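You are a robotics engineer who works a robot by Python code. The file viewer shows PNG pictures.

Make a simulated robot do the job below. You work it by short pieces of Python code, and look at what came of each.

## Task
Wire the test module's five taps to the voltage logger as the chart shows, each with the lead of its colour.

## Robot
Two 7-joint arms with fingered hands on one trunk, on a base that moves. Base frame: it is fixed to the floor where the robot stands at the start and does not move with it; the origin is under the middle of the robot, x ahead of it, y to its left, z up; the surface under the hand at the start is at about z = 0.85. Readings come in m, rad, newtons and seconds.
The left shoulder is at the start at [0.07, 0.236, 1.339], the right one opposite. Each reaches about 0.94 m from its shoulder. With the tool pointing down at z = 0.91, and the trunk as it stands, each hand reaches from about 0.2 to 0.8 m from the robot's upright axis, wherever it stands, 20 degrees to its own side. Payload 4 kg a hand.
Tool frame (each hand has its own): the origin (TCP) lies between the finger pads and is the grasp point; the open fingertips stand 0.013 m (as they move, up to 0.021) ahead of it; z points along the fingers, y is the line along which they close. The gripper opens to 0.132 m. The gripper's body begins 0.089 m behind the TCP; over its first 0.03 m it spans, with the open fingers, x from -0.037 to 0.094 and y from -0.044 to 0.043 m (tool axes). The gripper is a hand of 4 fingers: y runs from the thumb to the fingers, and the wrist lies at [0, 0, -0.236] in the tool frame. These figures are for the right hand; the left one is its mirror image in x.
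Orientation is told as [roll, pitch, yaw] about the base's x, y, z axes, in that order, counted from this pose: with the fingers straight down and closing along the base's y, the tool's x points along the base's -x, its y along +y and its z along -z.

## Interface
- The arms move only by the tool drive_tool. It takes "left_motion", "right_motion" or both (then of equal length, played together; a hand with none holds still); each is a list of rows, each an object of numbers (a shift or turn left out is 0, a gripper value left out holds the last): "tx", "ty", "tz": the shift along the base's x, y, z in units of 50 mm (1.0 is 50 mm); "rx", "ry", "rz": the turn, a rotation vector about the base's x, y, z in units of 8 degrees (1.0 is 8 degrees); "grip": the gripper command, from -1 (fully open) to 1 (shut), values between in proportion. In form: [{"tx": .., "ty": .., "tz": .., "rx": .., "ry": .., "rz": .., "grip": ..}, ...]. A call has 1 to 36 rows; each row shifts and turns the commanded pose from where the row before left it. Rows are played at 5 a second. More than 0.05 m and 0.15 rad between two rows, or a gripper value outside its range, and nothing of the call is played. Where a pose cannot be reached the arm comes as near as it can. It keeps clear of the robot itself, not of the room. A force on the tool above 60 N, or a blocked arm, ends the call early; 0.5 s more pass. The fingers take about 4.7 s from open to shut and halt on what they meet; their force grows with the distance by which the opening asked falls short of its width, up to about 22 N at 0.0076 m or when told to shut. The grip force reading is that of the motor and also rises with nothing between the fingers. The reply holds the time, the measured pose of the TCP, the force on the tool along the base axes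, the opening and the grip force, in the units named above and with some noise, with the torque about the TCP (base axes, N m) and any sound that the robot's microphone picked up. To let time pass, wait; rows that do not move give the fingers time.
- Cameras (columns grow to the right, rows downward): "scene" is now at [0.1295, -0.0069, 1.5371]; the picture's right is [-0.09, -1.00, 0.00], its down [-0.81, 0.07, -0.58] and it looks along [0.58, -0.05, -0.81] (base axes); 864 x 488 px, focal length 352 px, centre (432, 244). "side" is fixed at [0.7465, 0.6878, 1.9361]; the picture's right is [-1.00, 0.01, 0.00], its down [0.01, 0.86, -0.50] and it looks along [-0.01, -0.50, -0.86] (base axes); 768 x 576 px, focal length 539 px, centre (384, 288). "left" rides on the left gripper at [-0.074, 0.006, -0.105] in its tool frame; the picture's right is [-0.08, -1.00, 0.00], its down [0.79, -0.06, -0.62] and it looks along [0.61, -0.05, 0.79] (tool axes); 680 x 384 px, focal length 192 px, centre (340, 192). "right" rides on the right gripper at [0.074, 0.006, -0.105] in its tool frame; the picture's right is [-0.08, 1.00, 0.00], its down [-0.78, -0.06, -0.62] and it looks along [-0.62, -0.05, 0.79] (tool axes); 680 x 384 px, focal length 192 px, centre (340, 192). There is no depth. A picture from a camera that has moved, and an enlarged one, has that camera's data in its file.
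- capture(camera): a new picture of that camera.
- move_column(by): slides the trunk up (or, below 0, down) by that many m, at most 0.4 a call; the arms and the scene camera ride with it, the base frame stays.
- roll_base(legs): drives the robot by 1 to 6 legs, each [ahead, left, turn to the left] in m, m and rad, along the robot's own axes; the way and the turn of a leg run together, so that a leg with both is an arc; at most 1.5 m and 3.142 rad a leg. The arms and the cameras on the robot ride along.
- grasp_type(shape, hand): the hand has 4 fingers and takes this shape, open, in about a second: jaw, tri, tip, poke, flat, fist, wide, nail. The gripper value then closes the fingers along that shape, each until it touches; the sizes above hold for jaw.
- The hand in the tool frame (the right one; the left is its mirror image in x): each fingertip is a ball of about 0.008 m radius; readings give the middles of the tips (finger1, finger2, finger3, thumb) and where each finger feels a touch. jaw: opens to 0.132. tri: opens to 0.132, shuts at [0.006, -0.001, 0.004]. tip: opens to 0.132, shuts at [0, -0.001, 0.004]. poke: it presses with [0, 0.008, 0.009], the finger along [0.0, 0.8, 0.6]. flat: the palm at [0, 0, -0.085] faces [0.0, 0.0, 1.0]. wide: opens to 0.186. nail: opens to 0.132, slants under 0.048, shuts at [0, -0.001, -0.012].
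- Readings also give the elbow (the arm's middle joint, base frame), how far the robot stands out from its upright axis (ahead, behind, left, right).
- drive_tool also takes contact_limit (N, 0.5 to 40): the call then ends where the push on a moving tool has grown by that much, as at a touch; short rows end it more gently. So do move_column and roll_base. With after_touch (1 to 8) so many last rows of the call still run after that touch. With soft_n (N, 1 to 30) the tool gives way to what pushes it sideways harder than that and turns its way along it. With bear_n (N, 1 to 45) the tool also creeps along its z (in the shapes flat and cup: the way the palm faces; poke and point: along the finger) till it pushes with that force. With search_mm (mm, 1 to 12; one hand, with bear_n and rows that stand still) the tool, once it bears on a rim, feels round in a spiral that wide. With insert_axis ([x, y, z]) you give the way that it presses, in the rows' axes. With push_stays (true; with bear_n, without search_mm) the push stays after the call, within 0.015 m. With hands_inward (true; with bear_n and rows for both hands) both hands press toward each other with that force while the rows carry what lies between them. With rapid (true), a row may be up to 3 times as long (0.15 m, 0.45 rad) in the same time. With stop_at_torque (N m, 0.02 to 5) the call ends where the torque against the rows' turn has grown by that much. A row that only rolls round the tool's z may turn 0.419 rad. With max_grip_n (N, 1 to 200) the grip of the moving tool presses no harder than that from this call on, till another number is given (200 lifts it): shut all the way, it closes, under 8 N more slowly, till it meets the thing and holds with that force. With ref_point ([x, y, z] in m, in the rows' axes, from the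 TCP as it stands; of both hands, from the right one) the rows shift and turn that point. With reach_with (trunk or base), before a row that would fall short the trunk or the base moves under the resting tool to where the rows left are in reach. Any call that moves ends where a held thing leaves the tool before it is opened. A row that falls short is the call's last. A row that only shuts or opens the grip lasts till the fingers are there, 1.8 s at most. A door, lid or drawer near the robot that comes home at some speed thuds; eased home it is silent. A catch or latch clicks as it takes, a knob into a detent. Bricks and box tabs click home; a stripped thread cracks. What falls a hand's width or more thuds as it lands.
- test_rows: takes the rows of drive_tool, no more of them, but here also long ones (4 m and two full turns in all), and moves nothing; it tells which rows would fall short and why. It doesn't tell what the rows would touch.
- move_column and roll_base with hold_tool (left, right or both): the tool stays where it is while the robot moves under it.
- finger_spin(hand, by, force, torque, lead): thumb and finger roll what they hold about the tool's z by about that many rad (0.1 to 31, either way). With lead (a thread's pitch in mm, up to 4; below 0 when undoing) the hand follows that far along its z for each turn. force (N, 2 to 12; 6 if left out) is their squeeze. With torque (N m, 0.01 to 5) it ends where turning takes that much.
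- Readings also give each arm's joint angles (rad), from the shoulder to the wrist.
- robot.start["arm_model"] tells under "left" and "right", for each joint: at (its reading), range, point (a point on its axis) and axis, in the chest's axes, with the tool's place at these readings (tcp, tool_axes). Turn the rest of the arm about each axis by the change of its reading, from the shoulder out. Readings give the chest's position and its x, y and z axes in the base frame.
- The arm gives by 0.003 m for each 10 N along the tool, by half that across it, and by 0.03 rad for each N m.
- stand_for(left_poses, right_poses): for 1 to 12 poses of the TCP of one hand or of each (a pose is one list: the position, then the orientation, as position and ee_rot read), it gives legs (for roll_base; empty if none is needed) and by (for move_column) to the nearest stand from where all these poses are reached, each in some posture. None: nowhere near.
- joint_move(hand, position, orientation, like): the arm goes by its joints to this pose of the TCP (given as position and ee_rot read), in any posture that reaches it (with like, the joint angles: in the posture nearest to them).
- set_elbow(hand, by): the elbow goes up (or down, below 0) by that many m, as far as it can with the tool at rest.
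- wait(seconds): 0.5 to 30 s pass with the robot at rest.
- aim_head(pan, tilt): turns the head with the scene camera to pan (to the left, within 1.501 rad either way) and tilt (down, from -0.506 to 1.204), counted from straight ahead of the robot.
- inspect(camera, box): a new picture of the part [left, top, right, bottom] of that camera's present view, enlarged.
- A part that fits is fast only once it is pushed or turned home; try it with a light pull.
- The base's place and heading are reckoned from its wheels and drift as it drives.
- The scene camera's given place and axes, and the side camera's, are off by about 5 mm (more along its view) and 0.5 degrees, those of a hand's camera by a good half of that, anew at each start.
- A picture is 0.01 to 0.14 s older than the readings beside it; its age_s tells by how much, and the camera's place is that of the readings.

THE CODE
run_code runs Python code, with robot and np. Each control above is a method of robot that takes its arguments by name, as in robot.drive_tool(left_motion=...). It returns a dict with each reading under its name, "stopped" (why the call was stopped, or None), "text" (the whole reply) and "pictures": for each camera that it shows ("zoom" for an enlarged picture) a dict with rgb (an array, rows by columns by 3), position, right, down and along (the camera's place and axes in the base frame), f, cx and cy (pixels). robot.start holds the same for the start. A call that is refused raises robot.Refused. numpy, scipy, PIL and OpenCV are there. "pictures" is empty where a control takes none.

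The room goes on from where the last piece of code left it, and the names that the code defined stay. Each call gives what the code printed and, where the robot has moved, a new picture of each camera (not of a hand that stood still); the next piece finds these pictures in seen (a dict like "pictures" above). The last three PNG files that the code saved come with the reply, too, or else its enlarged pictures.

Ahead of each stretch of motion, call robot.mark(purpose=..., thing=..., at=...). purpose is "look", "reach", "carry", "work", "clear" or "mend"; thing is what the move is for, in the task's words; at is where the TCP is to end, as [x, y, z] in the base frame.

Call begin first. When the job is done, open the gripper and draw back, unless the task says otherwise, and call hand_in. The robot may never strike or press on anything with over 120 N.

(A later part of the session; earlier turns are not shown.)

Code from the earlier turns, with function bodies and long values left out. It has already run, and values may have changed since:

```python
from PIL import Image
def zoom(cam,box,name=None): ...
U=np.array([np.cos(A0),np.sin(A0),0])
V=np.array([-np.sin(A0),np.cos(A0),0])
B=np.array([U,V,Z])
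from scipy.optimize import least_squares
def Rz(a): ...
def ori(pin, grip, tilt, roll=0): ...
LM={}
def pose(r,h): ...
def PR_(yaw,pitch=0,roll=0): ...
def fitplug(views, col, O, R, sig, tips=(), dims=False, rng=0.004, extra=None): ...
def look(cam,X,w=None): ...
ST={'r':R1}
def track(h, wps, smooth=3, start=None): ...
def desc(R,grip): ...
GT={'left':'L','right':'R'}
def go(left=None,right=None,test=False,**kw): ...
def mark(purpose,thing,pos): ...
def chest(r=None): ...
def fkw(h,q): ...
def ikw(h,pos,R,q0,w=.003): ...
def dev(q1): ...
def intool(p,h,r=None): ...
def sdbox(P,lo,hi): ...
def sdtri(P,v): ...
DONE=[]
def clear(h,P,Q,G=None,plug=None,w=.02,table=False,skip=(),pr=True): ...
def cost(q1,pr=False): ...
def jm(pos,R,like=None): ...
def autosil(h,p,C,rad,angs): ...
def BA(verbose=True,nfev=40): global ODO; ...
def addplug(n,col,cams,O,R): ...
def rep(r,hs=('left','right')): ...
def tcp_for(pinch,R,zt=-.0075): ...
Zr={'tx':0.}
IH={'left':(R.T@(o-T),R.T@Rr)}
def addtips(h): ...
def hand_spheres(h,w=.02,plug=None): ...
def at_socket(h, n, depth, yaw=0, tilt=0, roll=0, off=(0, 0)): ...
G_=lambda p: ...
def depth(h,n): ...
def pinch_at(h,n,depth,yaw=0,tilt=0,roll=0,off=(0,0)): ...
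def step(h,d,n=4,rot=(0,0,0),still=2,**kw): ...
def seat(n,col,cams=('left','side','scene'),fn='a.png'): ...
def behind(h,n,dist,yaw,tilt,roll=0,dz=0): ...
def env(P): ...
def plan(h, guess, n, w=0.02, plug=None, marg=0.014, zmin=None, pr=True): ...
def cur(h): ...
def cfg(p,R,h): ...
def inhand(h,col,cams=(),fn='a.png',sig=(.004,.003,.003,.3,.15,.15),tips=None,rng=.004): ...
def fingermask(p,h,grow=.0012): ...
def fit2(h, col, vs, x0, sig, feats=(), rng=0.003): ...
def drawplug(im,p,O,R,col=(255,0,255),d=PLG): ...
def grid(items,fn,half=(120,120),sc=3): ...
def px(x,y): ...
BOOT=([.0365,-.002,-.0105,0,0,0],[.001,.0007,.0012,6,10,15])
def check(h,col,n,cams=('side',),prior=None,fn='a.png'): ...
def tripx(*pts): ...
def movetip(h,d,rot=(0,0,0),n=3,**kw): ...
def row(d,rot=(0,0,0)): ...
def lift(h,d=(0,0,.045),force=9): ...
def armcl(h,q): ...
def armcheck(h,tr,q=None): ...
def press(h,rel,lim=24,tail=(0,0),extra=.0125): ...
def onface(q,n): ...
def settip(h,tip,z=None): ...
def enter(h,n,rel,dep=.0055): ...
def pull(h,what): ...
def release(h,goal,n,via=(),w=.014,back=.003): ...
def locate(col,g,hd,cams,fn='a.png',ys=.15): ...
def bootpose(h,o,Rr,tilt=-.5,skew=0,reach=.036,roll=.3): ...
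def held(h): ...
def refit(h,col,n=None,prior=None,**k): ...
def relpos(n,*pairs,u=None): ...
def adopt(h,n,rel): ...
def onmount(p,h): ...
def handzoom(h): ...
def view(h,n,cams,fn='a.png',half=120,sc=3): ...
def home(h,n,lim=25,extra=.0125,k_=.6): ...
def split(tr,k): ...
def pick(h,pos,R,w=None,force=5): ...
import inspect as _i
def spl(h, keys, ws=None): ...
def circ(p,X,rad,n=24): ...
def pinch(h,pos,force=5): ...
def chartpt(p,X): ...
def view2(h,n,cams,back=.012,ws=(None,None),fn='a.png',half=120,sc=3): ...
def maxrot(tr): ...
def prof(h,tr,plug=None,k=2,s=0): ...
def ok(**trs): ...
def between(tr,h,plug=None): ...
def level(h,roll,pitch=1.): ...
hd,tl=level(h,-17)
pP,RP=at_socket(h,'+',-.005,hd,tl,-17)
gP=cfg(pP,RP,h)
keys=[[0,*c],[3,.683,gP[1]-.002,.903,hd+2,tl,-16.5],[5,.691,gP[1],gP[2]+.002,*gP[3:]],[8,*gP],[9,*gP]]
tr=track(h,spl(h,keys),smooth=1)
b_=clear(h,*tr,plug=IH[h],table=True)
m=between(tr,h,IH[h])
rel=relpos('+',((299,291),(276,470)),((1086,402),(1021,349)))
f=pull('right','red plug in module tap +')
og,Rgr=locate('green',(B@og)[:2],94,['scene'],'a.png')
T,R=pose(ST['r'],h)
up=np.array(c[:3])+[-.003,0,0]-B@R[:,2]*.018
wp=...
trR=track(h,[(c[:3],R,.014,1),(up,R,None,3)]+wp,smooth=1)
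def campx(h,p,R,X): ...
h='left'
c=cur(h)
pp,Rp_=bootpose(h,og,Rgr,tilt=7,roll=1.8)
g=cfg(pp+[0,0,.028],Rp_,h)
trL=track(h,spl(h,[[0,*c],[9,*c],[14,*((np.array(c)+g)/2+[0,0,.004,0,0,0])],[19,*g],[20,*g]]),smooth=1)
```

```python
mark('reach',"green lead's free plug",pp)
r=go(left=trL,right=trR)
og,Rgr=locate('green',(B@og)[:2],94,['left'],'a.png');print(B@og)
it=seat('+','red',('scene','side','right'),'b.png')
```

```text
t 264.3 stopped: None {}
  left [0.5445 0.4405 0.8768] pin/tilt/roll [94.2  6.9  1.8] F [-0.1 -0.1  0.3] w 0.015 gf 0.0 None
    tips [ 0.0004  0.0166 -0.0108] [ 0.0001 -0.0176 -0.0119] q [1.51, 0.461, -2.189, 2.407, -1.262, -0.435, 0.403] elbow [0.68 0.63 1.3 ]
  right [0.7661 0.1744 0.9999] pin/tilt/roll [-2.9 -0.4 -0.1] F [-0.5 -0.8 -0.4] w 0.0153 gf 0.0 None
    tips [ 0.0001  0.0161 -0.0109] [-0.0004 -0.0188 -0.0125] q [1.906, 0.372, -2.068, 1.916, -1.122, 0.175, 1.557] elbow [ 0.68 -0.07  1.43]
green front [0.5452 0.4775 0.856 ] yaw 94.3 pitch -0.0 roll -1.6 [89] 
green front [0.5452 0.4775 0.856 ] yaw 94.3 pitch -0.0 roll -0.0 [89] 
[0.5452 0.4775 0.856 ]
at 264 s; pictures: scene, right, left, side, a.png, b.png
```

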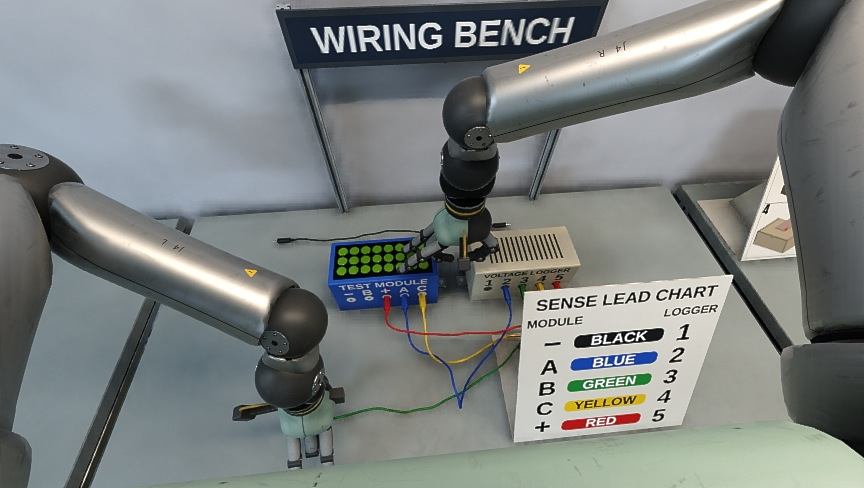

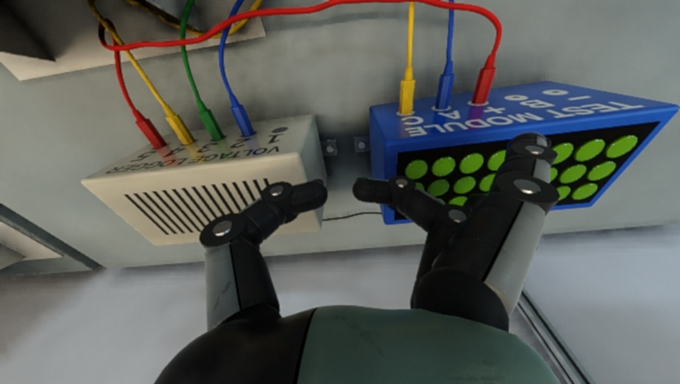

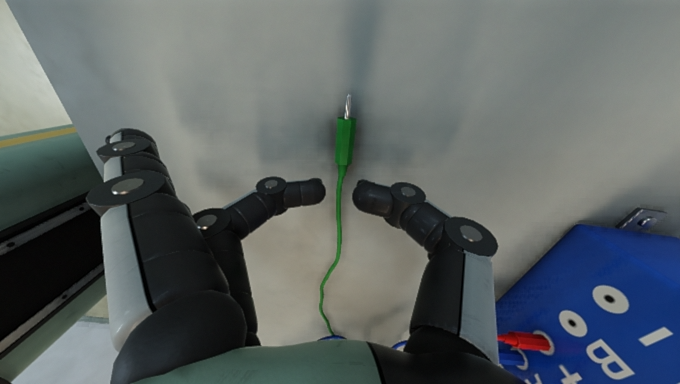

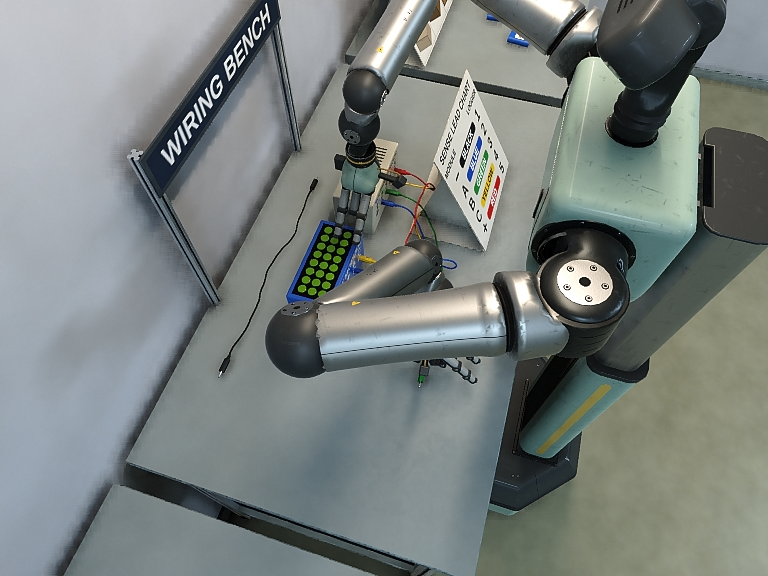

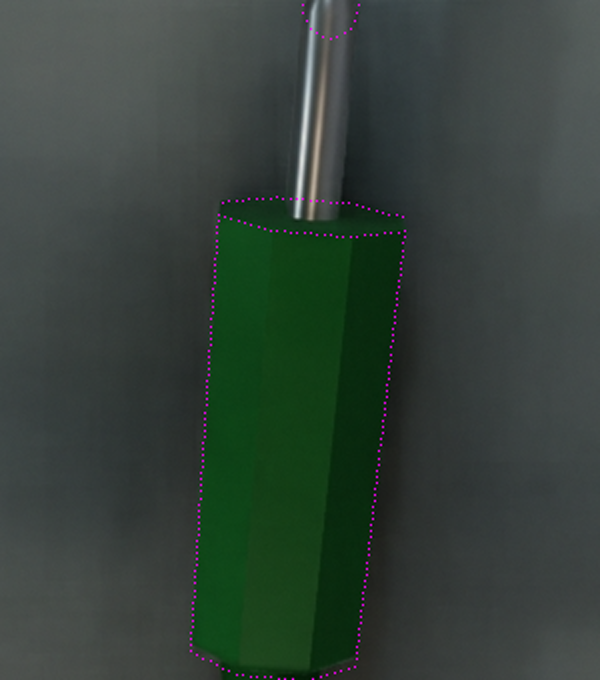

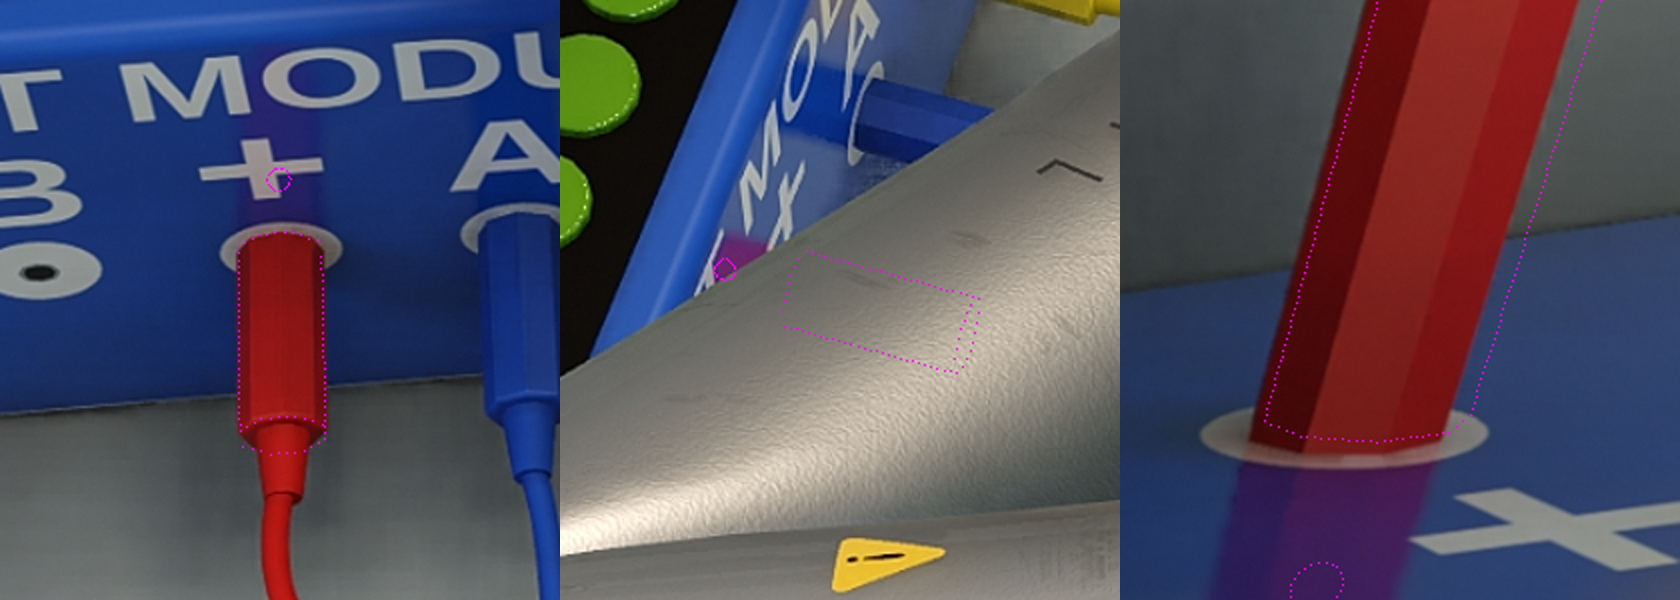

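```python
def take(h,col,o,Rr,tilt,roll):
    pp,Rp_=bootpose(h,o,Rr,tilt=tilt,roll=roll,reach=.036);n=max(2,int(np.ceil(np.linalg.norm(B@pose(ST['r'],h)[0]-pp-[0,0,.012])/.005)))
    r=go(**{h:track(h,[(pp+[0,0,.012],Rp_,None,n),(pp+[0,0,.003],Rp_,None,3),(pp+[0,0,.003],Rp_,None,1)],smooth=1)},contact_limit=5)
    a=B@Rr[:,0];o,Rr=locate(col,(B@o)[:2],np.degrees(np.arctan2(a[1],a[0])),[h],'b.png');pp2,_=bootpose(h,o,Rr,tilt=tilt,roll=roll,reach=.036);e=pp2-B@pose(r,h)[0];print(pp2,e)
    if not r['stopped'] and np.linalg.norm(e[:2])<.0033 and abs(e[2])<.006: r=pinch(h,pp2);return held(h)
h='left'
if take(h,'green',og,Rgr,7,1.8):
    mark('carry','green plug to module tap B',[.70,.352,.89])
    r=lift(h,(.012,-.008,.04))
    IH[h]=(np.array([-.0365,-.002,-.006]),np.diag([-1,1,-1.]))
    check(h,'green',None,cams=(),prior=([.0365,-.002,-.0105,0,-7,0],BOOT[1]));print(held(h))
```

```text
t 266.1 stopped: None {}
  left [0.5467 0.4421 0.8513] pin/tilt/roll [94.7  7.   1.7] F [-0.1  0.5  0.4] w 0.015 gf 0.1 None
    tips [ 0.0004  0.0166 -0.0108] [ 0.0001 -0.0176 -0.0119] q [1.45, 0.469, -2.215, 2.337, -1.227, -0.485, 0.339] elbow [0.68 0.63 1.28]
green front [0.5457 0.4772 0.8562] yaw 94.4 pitch -0.2 roll -1.2 [85] 
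green front [0.5457 0.4772 0.8562] yaw 94.4 pitch -0.3 roll -0.0 [86] 
[0.5463 0.4421 0.8486] [-0.0004 -0.     -0.0027]
t 267.1 stopped: None {'left_mean force': [0.72, 0.11, 3.31], 'right_mean force': [0.33, 0.04, 0.35]}
  left [0.5457 0.4422 0.8473] pin/tilt/roll [94.7  6.9  1.6] F [0.9 0.6 3.6] w 0.0158 gf 0.1 [None, [0.0046, 0.0094, -0.0024], None, [0.0054, -0.0126, -0.0043]]
    tips [ 0.0004  0.0166 -0.0108] [ 0.0007 -0.018  -0.0131] q [1.442, 0.469, -2.217, 2.327, -1.22, -0.494, 0.33] elbow [0.68 0.63 1.27]
t 268.6 stopped: None {'left_mean force': [0.05, -0.03, 2.71], 'right_mean force': [0.05, -0.06, -0.06]}
  left [0.5451 0.4405 0.8478] pin/tilt/roll [94.7  6.9  2. ] F [-2.2 -0.6  3.6] w 0.0039 gf 4.6 [[-0.0213, 0.0921, 0.0035], [-0.002, 0.0019, -0.0093], [0.0243, 0.0994, -0.0024], [-0.0022, -0.0059, -0.0106]]
    tips [-0.0003  0.0079 -0.0127] [ 0.0005 -0.0124 -0.0132] q [1.44, 0.473, -2.217, 2.325, -1.216, -0.487, 0.321] elbow [0.68 0.63 1.28]
t 270.1 stopped: None {}
  left [0.5588 0.4327 0.8856] pin/tilt/roll [94.6  7.2  1.7] F [-0.5 -0.4 -0.3] w 0.0022 gf 3.8 [None, [-0.0014, 0.0017, -0.0095], None, [-0.0014, -0.0044, -0.0099]]
    tips [-0.0005  0.0072 -0.011 ] [ 0.0004 -0.0117 -0.0128] q [1.532, 0.459, -2.147, 2.391, -1.281, -0.375, 0.401] elbow [0.68 0.63 1.31]
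reach 0.0371 y -0.0023 z -0.0102 yaw 1.5 pitch -7.9 roll -2.7 [72] tip [0.5561 0.4825 0.895 ]
True
at 270 s; pictures: scene, left, side, b.png, a.png
```

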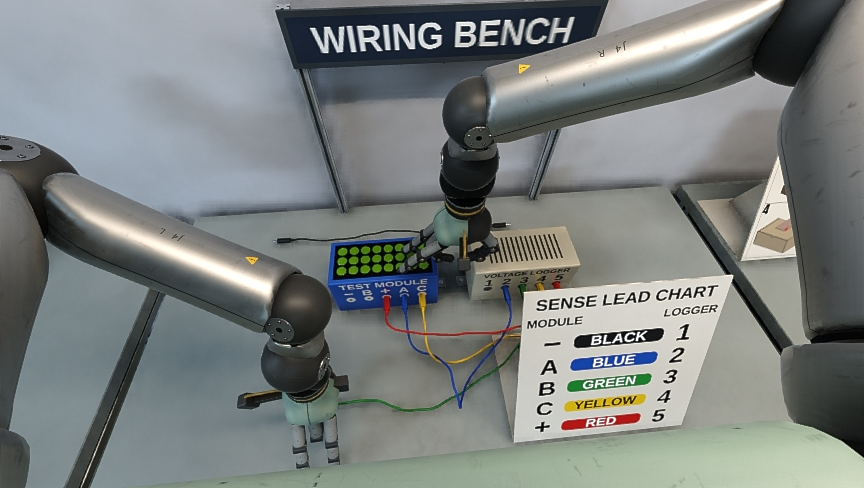

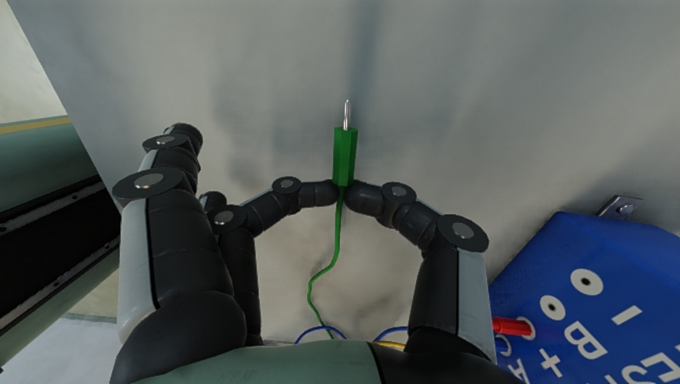

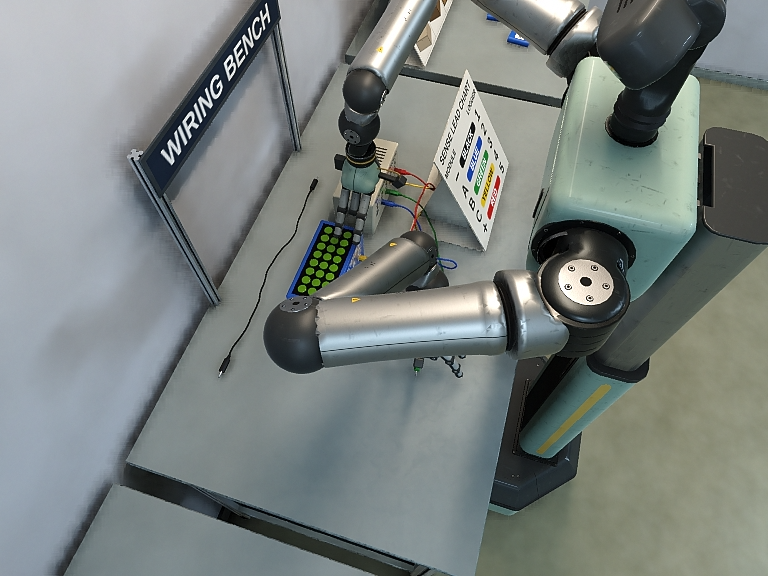

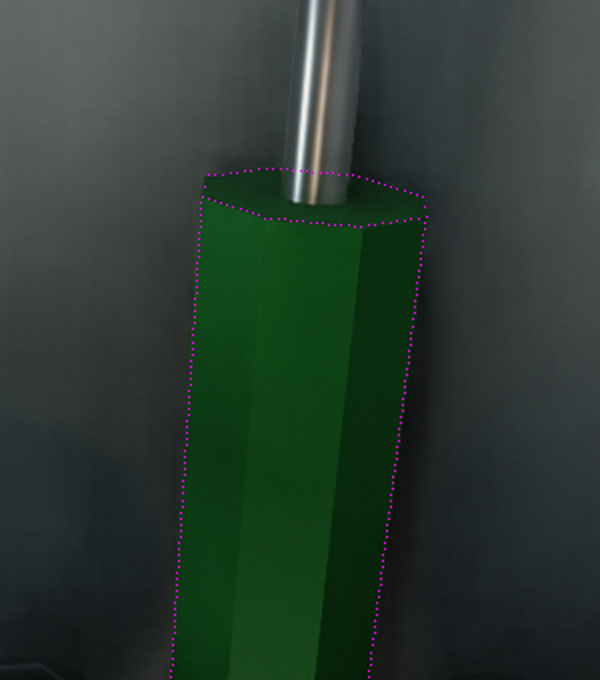

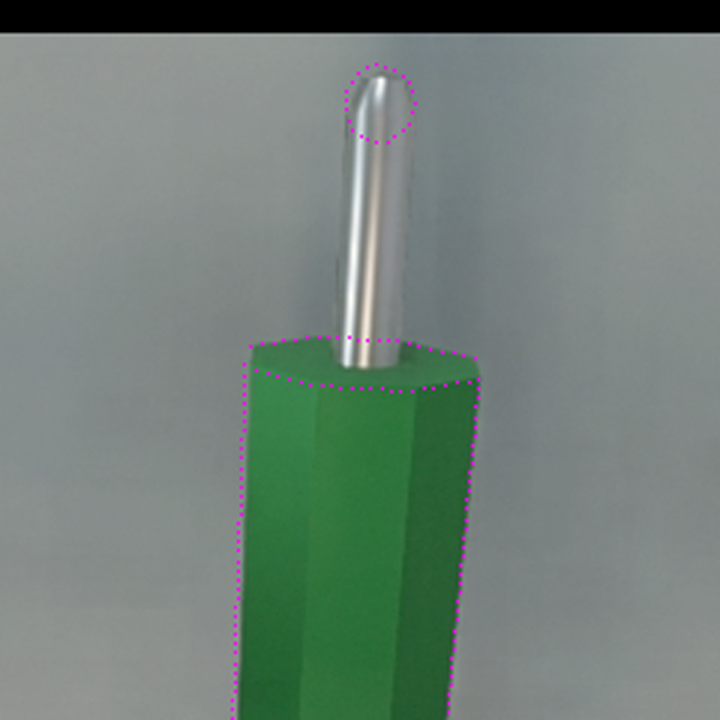

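```python
hd,tl=level(h,-17,3.);print(hd,tl)
c=cur(h);pP,RP=at_socket(h,'B',-.010,hd,tl,-17,off=(0,.0015));gP=cfg(pP,RP,h)
keys=[[0,*c],[3,.577,.42,.897,82,7.5,-1],[9,.63,.385,.905,38,9,-9],[14,.672,gP[1]+.005,.897,5,tl,-15.5],[17,.689,gP[1],gP[2]+.001,*gP[3:]],[19,*gP],[20,*gP]]
tr=track(h,spl(h,keys),smooth=1);b_=clear(h,*tr,plug=IH[h],table=True);q_=armcheck(h,tr);m=between(tr,h,IH[h]);print(maxrot(tr))
if min(v[0] for v in b_.values())>0 and m>.03 and maxrot(tr)<.15 and ok(left=tr):
    r=go(left=tr,max_grip_n=13)
    view2(h,'B',('left','right'),back=.005,ws=(170,None),half=120,sc=3)
```

```text
-2.4267094974702093 11.483305042732484
left clear {'module': (0.0101, 'pin', 20), 'plug+': (0.0052, 'thumb', 20), 'table': (0.0008, 'idle', 19)}
arm clearance 0.132 ik err 0.000 [ 1.57  0.68 -2.16  2.18 -0.71 -0.45 -1.87] elbow [0.648  0.6975 1.3165]
hands apart 0.066
0.14221324040313393
20 every row is in reach
t 274.2 stopped: None {}
  left [0.6958 0.3527 0.8886] pin/tilt/roll [ -2.7  11.4 -17.2] F [-0.5  0.2  0. ] w 0.0012 gf 4.8 [None, [-0.0007, 0.0013, -0.0091], None, [-0.0009, -0.0052, -0.0091]]
    tips [-0.0005  0.0072 -0.011 ] [ 0.0004 -0.0117 -0.0128] q [1.585, 0.681, -2.185, 2.196, -0.684, -0.454, -1.878] elbow [0.64 0.7  1.32]
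  tip in socket (mm) [-11.6   0.7   1.5] pinch [-62.7   1.   -1.1] torque [-0.    0.01 -0.03]
at 274 s; pictures: scene, left, side, a.png
```

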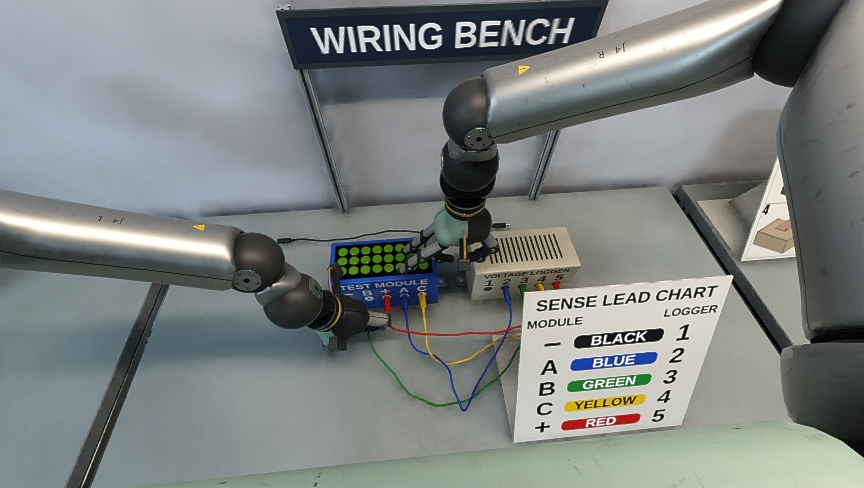

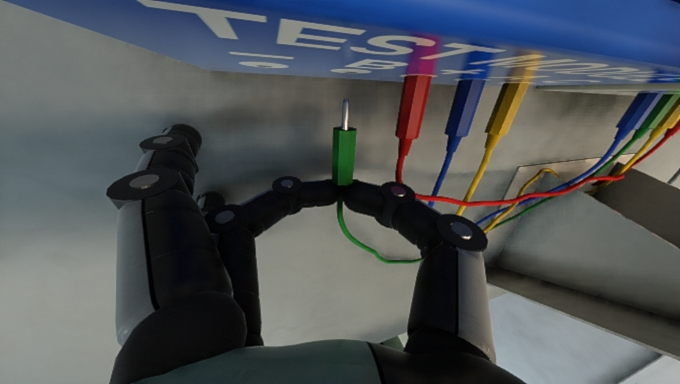

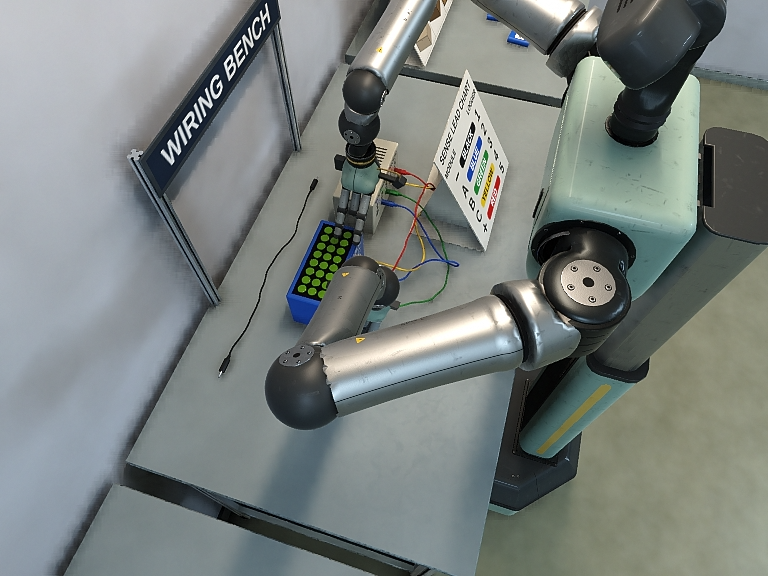

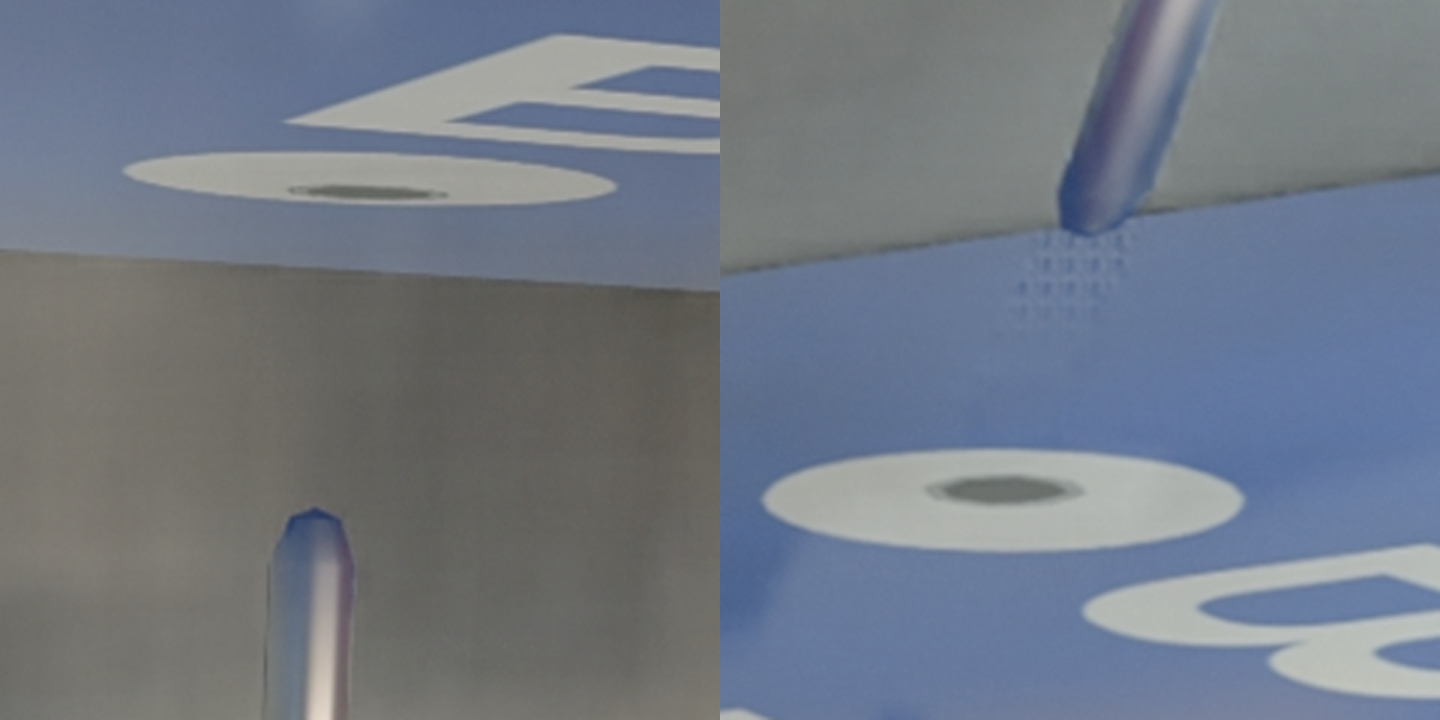

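```python
rel=relpos('B',((315,509),(368,192)),((1087,232),(1005,490)));adopt(h,'B',rel)
if np.hypot(*rel[1:])<.005:
    r=movetip(h,np.array([-.0025,0,0])-rel*[1,.85,.85],n=4,still=1,contact_limit=3)
    view2(h,'B',('scene','right'),back=.003,half=72,sc=5)
    p2=look('left',LM['B']-U*.004);Image.fromarray(p2['rgb']).save('b.png')
```

```text
tip from socket (mm) [-10.7   0.8  -2.2] [0.0001, 0.0001]
plug heading/pitch [-0.279  -1.2516] [-0.0371 -0.0005 -0.0024]
t 275.4 stopped: None {}
  left [0.7053 0.3529 0.8917] pin/tilt/roll [ -2.6  11.6 -17.3] F [-0.2  0.3 -0.5] w 0.0012 gf 5.6 [None, [-0.0007, 0.002, -0.0096], None, [-0.0008, -0.005, -0.009]]
    tips [-0.0005  0.0072 -0.011 ] [ 0.0004 -0.0117 -0.0128] q [1.593, 0.681, -2.176, 2.178, -0.691, -0.429, -1.881] elbow [0.65 0.7  1.32]
  tip in socket (mm) [-1.2  1.1  1.1] pinch [-53.2   1.2   2. ] torque [0.02 0.01 0.01]
at 275 s; pictures: scene, left, side, a.png, b.png
```

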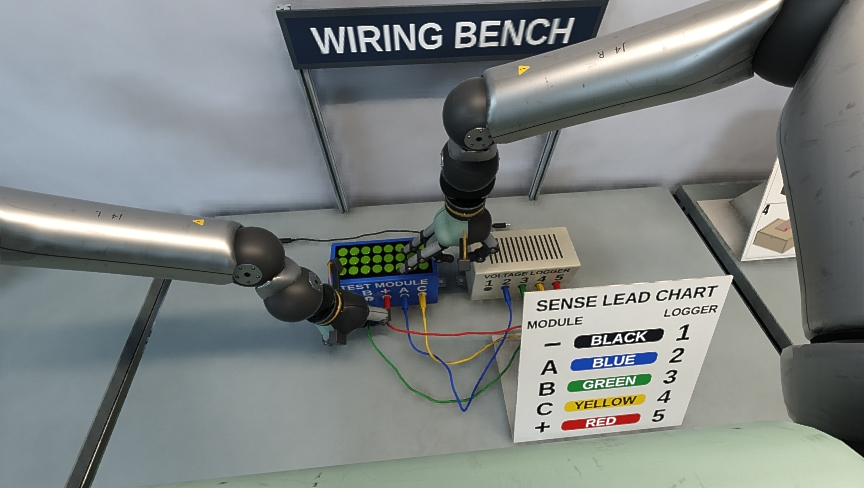

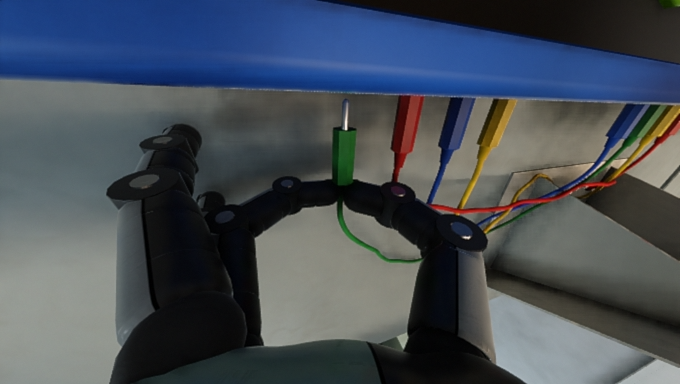

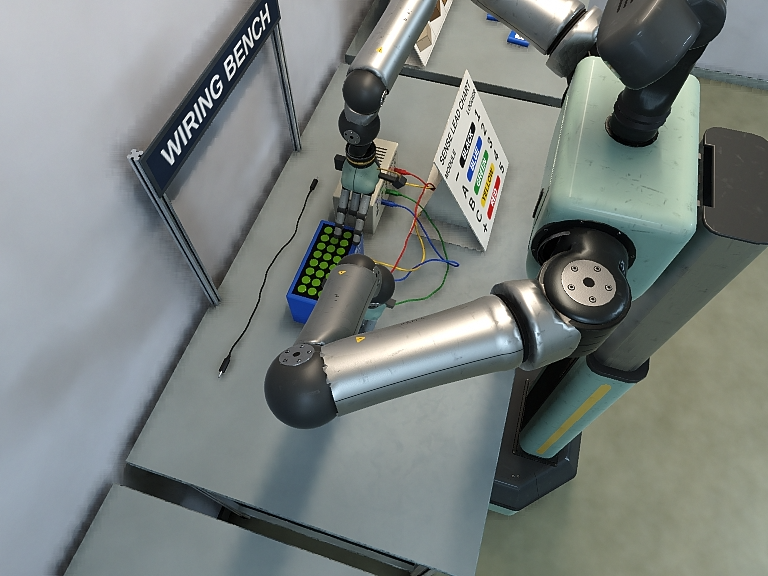

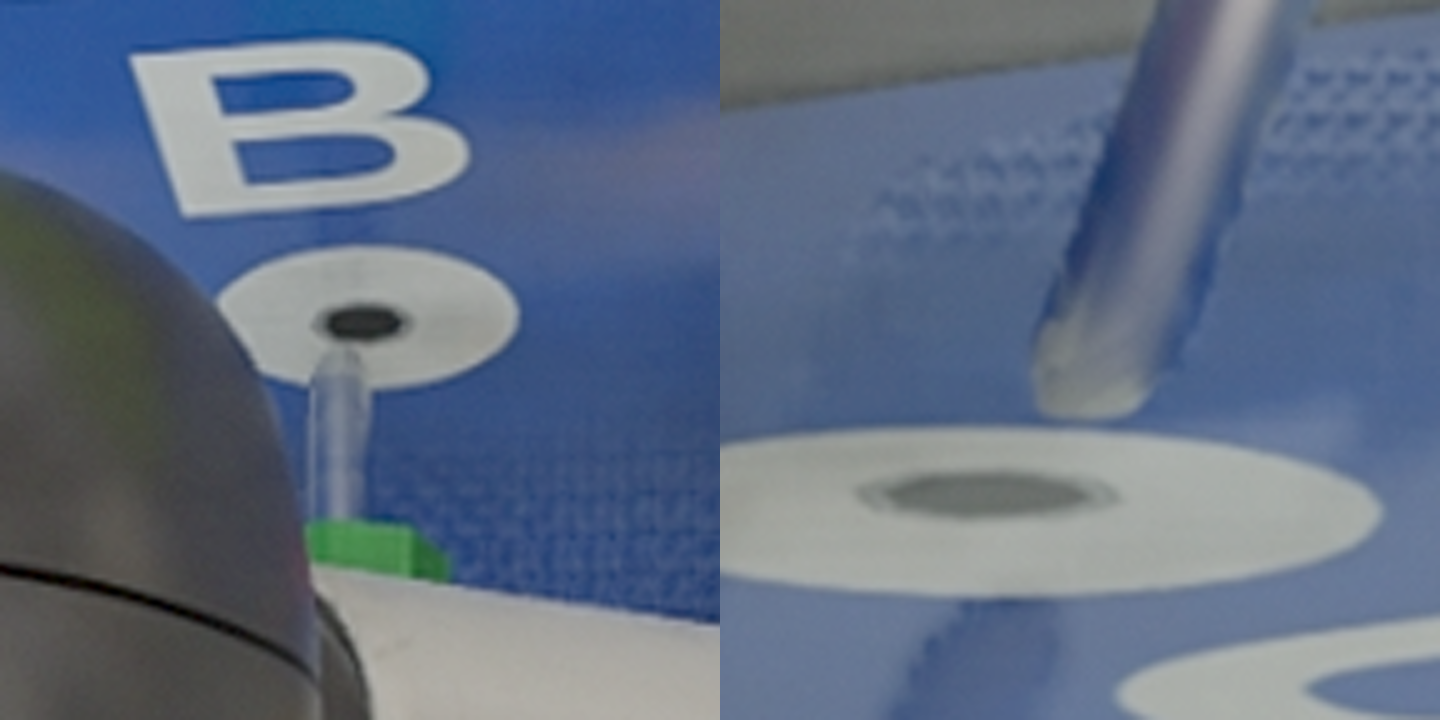

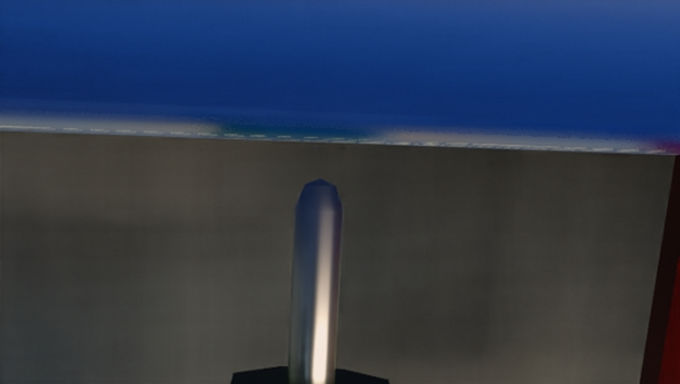

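```python
rel=relpos('B',((339,349),(363,323)),((1086,413),(988,495)));adopt(h,'B',rel)
if np.hypot(*rel[1:])<.003:
    mark('work','green plug into module tap B',B@pose(ST['r'],h)[0]+[.017,0,0])
    d=enter(h,'B',rel)
    if d[0]>.0025:
        r=home(h,'B',k_=.4,extra=.0115)
view2(h,'B',('scene','right'),back=.004,half=120,sc=3)
```

```text
tip from socket (mm) [-2.2  1.2  0.9] [0.0001, 0.0001]
plug heading/pitch [ 0.0458 -1.2945] [-0.0362 -0.0004 -0.0025]
t 277.5 stopped: None {}
  left [0.7118 0.3507 0.8898] pin/tilt/roll [ -2.7  11.5 -17.2] F [-2.8 -0.3  0. ] w 0.0014 gf 5.3 [None, [-0.0012, 0.0019, -0.0091], None, [-0.0008, -0.0048, -0.0084]]
    tips [-0.0005  0.0072 -0.011 ] [ 0.0004 -0.0117 -0.0128] q [1.59, 0.672, -2.171, 2.157, -0.689, -0.417, -1.888] elbow [0.65 0.69 1.32]
  tip in socket (mm) [ 4.3 -1.1 -1.1] pinch [-46.7  -1.    0.1] torque [ 0.02 -0.03  0.  ]
t 281.0 stopped: None {'left_mean force': [-24.49, 7.4, 0.51], 'right_mean force': [-0.18, 0.07, -0.09]}
  left [0.7186 0.3499 0.8872] pin/tilt/roll [ -3.   10.9 -17.1] F [-26.3  -0.6   0.6] w 0.0018 gf 4.8 [None, [-0.002, 0.0023, -0.0103], None, [-0.0036, -0.005, -0.0055]]
    tips [-0.0005  0.0072 -0.011 ] [ 0.0004 -0.0117 -0.0128] q [1.588, 0.663, -2.162, 2.114, -0.691, -0.368, -1.911] elbow [0.65 0.69 1.32]
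  tip in socket (mm) [11.2 -2.4 -4.2] pinch [-39.7  -1.8  -2.4] torque [-0.   -0.15 -0.05]
  tip in socket (mm) [11.2 -2.4 -4.2] pinch [-39.7  -1.8  -2.4] torque [-0.   -0.15 -0.05]
at 281 s; pictures: scene, left, side, a.png
```

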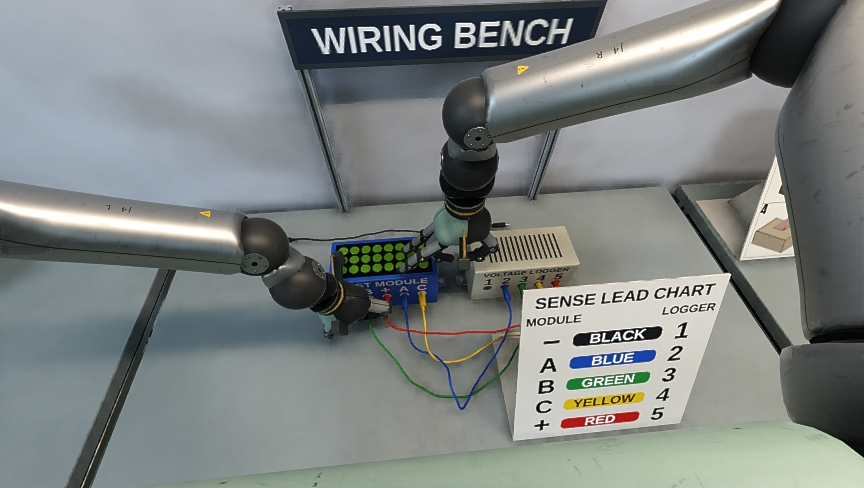

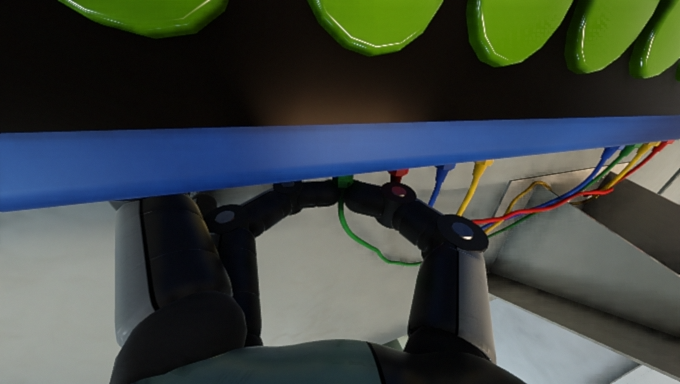

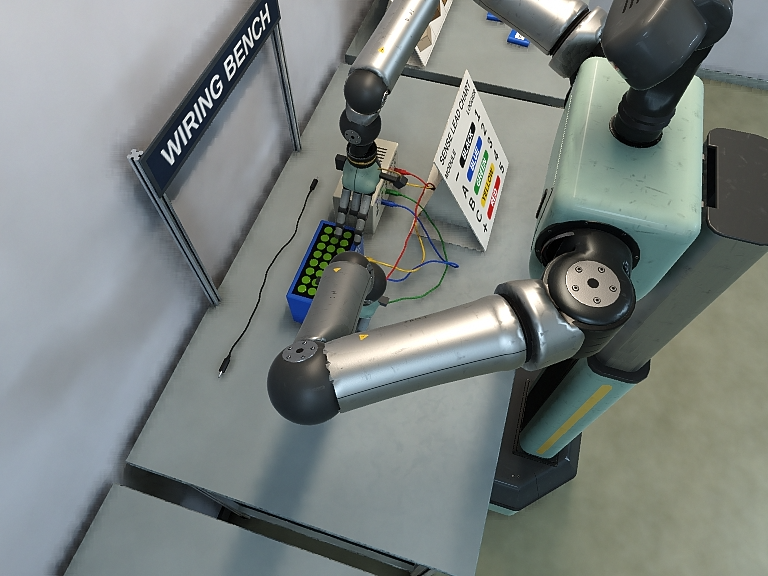

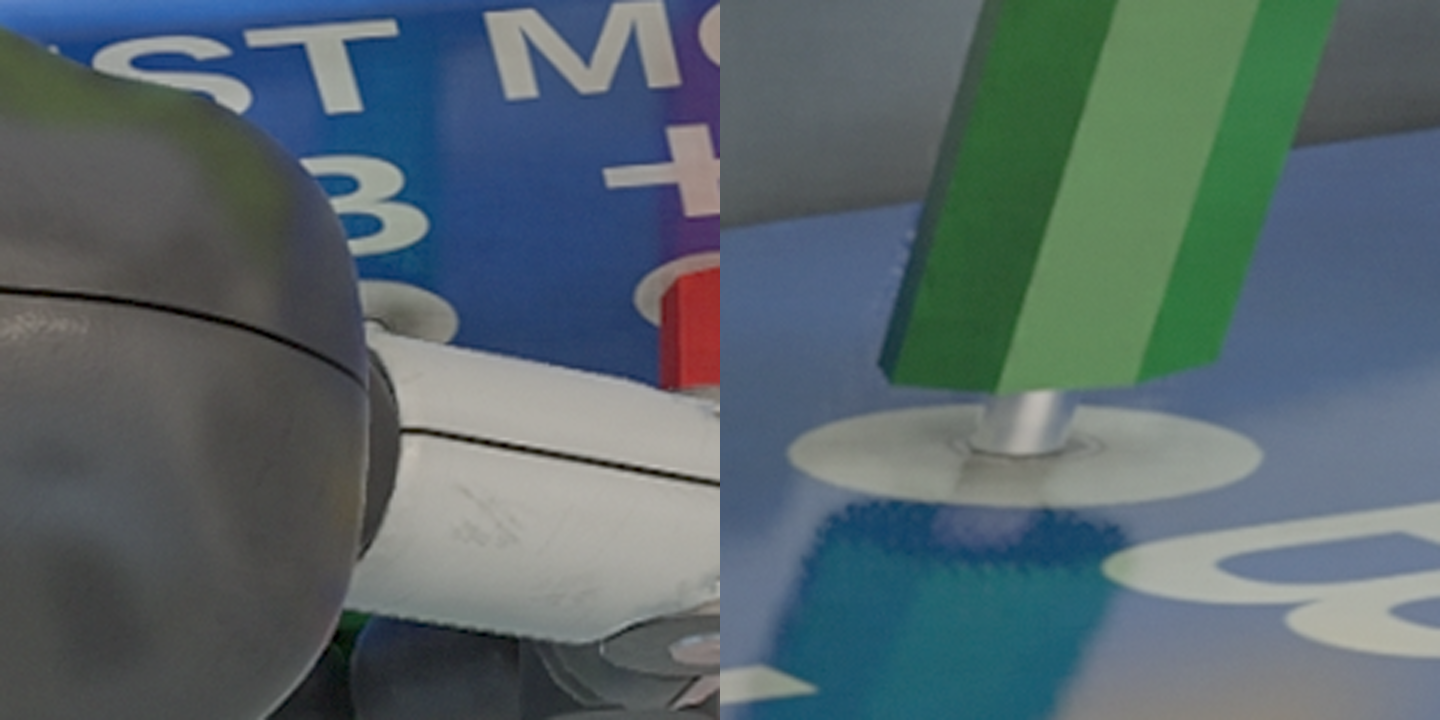

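```python
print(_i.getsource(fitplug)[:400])
pv=look('right',LM['B']-U*.02-V*.015,170)
o_,R_=fitplug([pv],'green',LM['B']-U*.004,PR_(0),[.003,.003,.003,.3,.1,.1],rng=.003)
o2_,R2_=fitplug([pv],'red',LM['+'],PR_(0),[.003,.003,.003,.3,.1,.1],rng=.003)
im=pv['rgb'].copy();drawplug(im,pv,o_,R_);drawplug(im,pv,o2_,R2_);Image.fromarray(im).resize((1360,768)).save('a.png')
p2=zoom('right',[440,0,680,135],'b.png')
```

```text
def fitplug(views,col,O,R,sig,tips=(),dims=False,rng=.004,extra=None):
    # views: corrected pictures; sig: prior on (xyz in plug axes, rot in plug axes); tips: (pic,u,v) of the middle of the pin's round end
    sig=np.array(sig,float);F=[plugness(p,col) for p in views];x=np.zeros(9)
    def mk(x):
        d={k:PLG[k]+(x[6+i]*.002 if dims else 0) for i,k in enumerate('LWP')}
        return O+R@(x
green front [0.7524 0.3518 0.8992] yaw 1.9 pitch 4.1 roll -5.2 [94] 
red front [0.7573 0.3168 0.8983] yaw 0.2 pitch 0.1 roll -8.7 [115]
at 281 s; pictures: a.png, b.png
```

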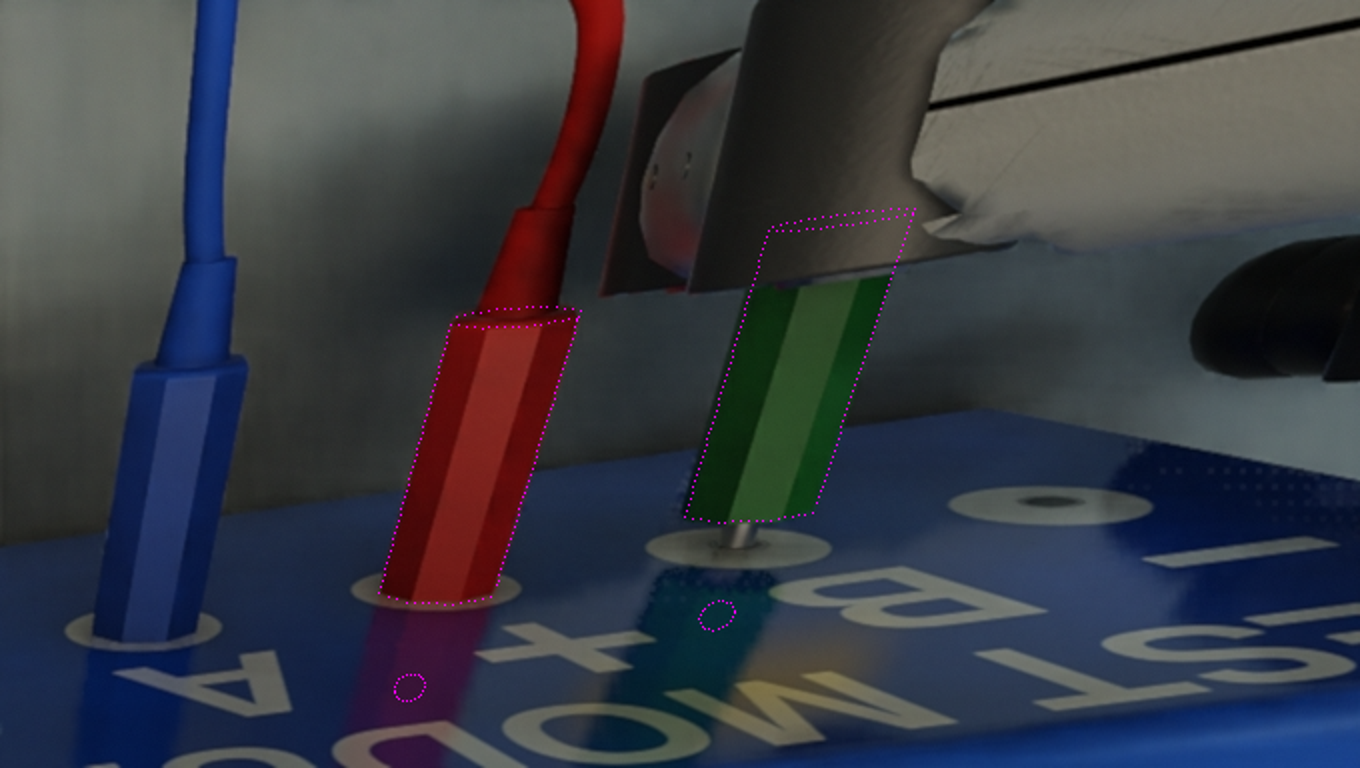

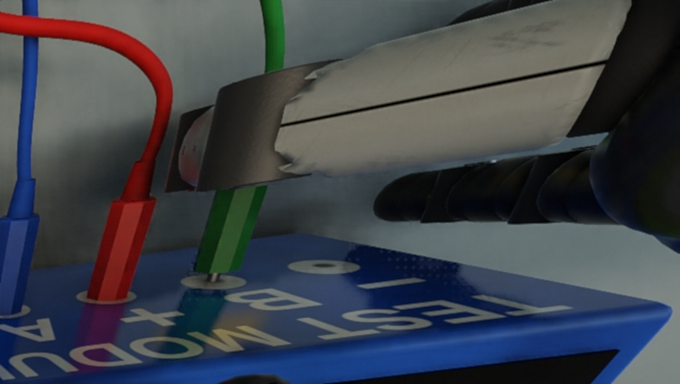

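```python
mark('work','green plug into module tap B',[.7225,.3515,.8900])
rows=[row([-.001,.0005,.001])]*3+[row([.001,0,0])]*3+[Zr]*2
r=robot.drive_tool(left_motion=rows,contact_limit=10);rep(r,[h]);depth(h,'B')
pv=look('right',LM['B']-U*.02-V*.015,170)
o_,R_=fitplug([pv],'green',LM['B']-U*.002,PR_(0),[.003,.003,.003,.3,.1,.1],rng=.003)
im=pv['rgb'].copy();Image.fromarray(im).resize((1360,768)).save('a.png')
```

```text
t 282.8 stopped: None {'left_mean force': [-18.23, 4.48, -0.24], 'right_mean force': [-0.01, -0.16, -0.21], 'heard': 'snap'}
  left [0.7211 0.3526 0.8907] pin/tilt/roll [ -3.   11.  -17.3] F [-19.1  -1.7  -0.4] w 0.0007 gf 4.6 [None, [-0.0022, 0.0024, -0.0087], None, [-0.0041, -0.0057, -0.004]]
    tips [-0.0005  0.0072 -0.011 ] [ 0.0002 -0.0122 -0.0123] q [1.597, 0.668, -2.159, 2.115, -0.696, -0.363, -1.909] elbow [0.65 0.69 1.33]
  tip in socket (mm) [13.8  0.4 -0.6] pinch [-37.2   0.9   1.1] torque [ 0.04 -0.07 -0.05]
green front [0.7563 0.3516 0.9003] yaw 1.4 pitch -0.0 roll -5.3 [92]
at 283 s; pictures: scene, left, side, a.png
```

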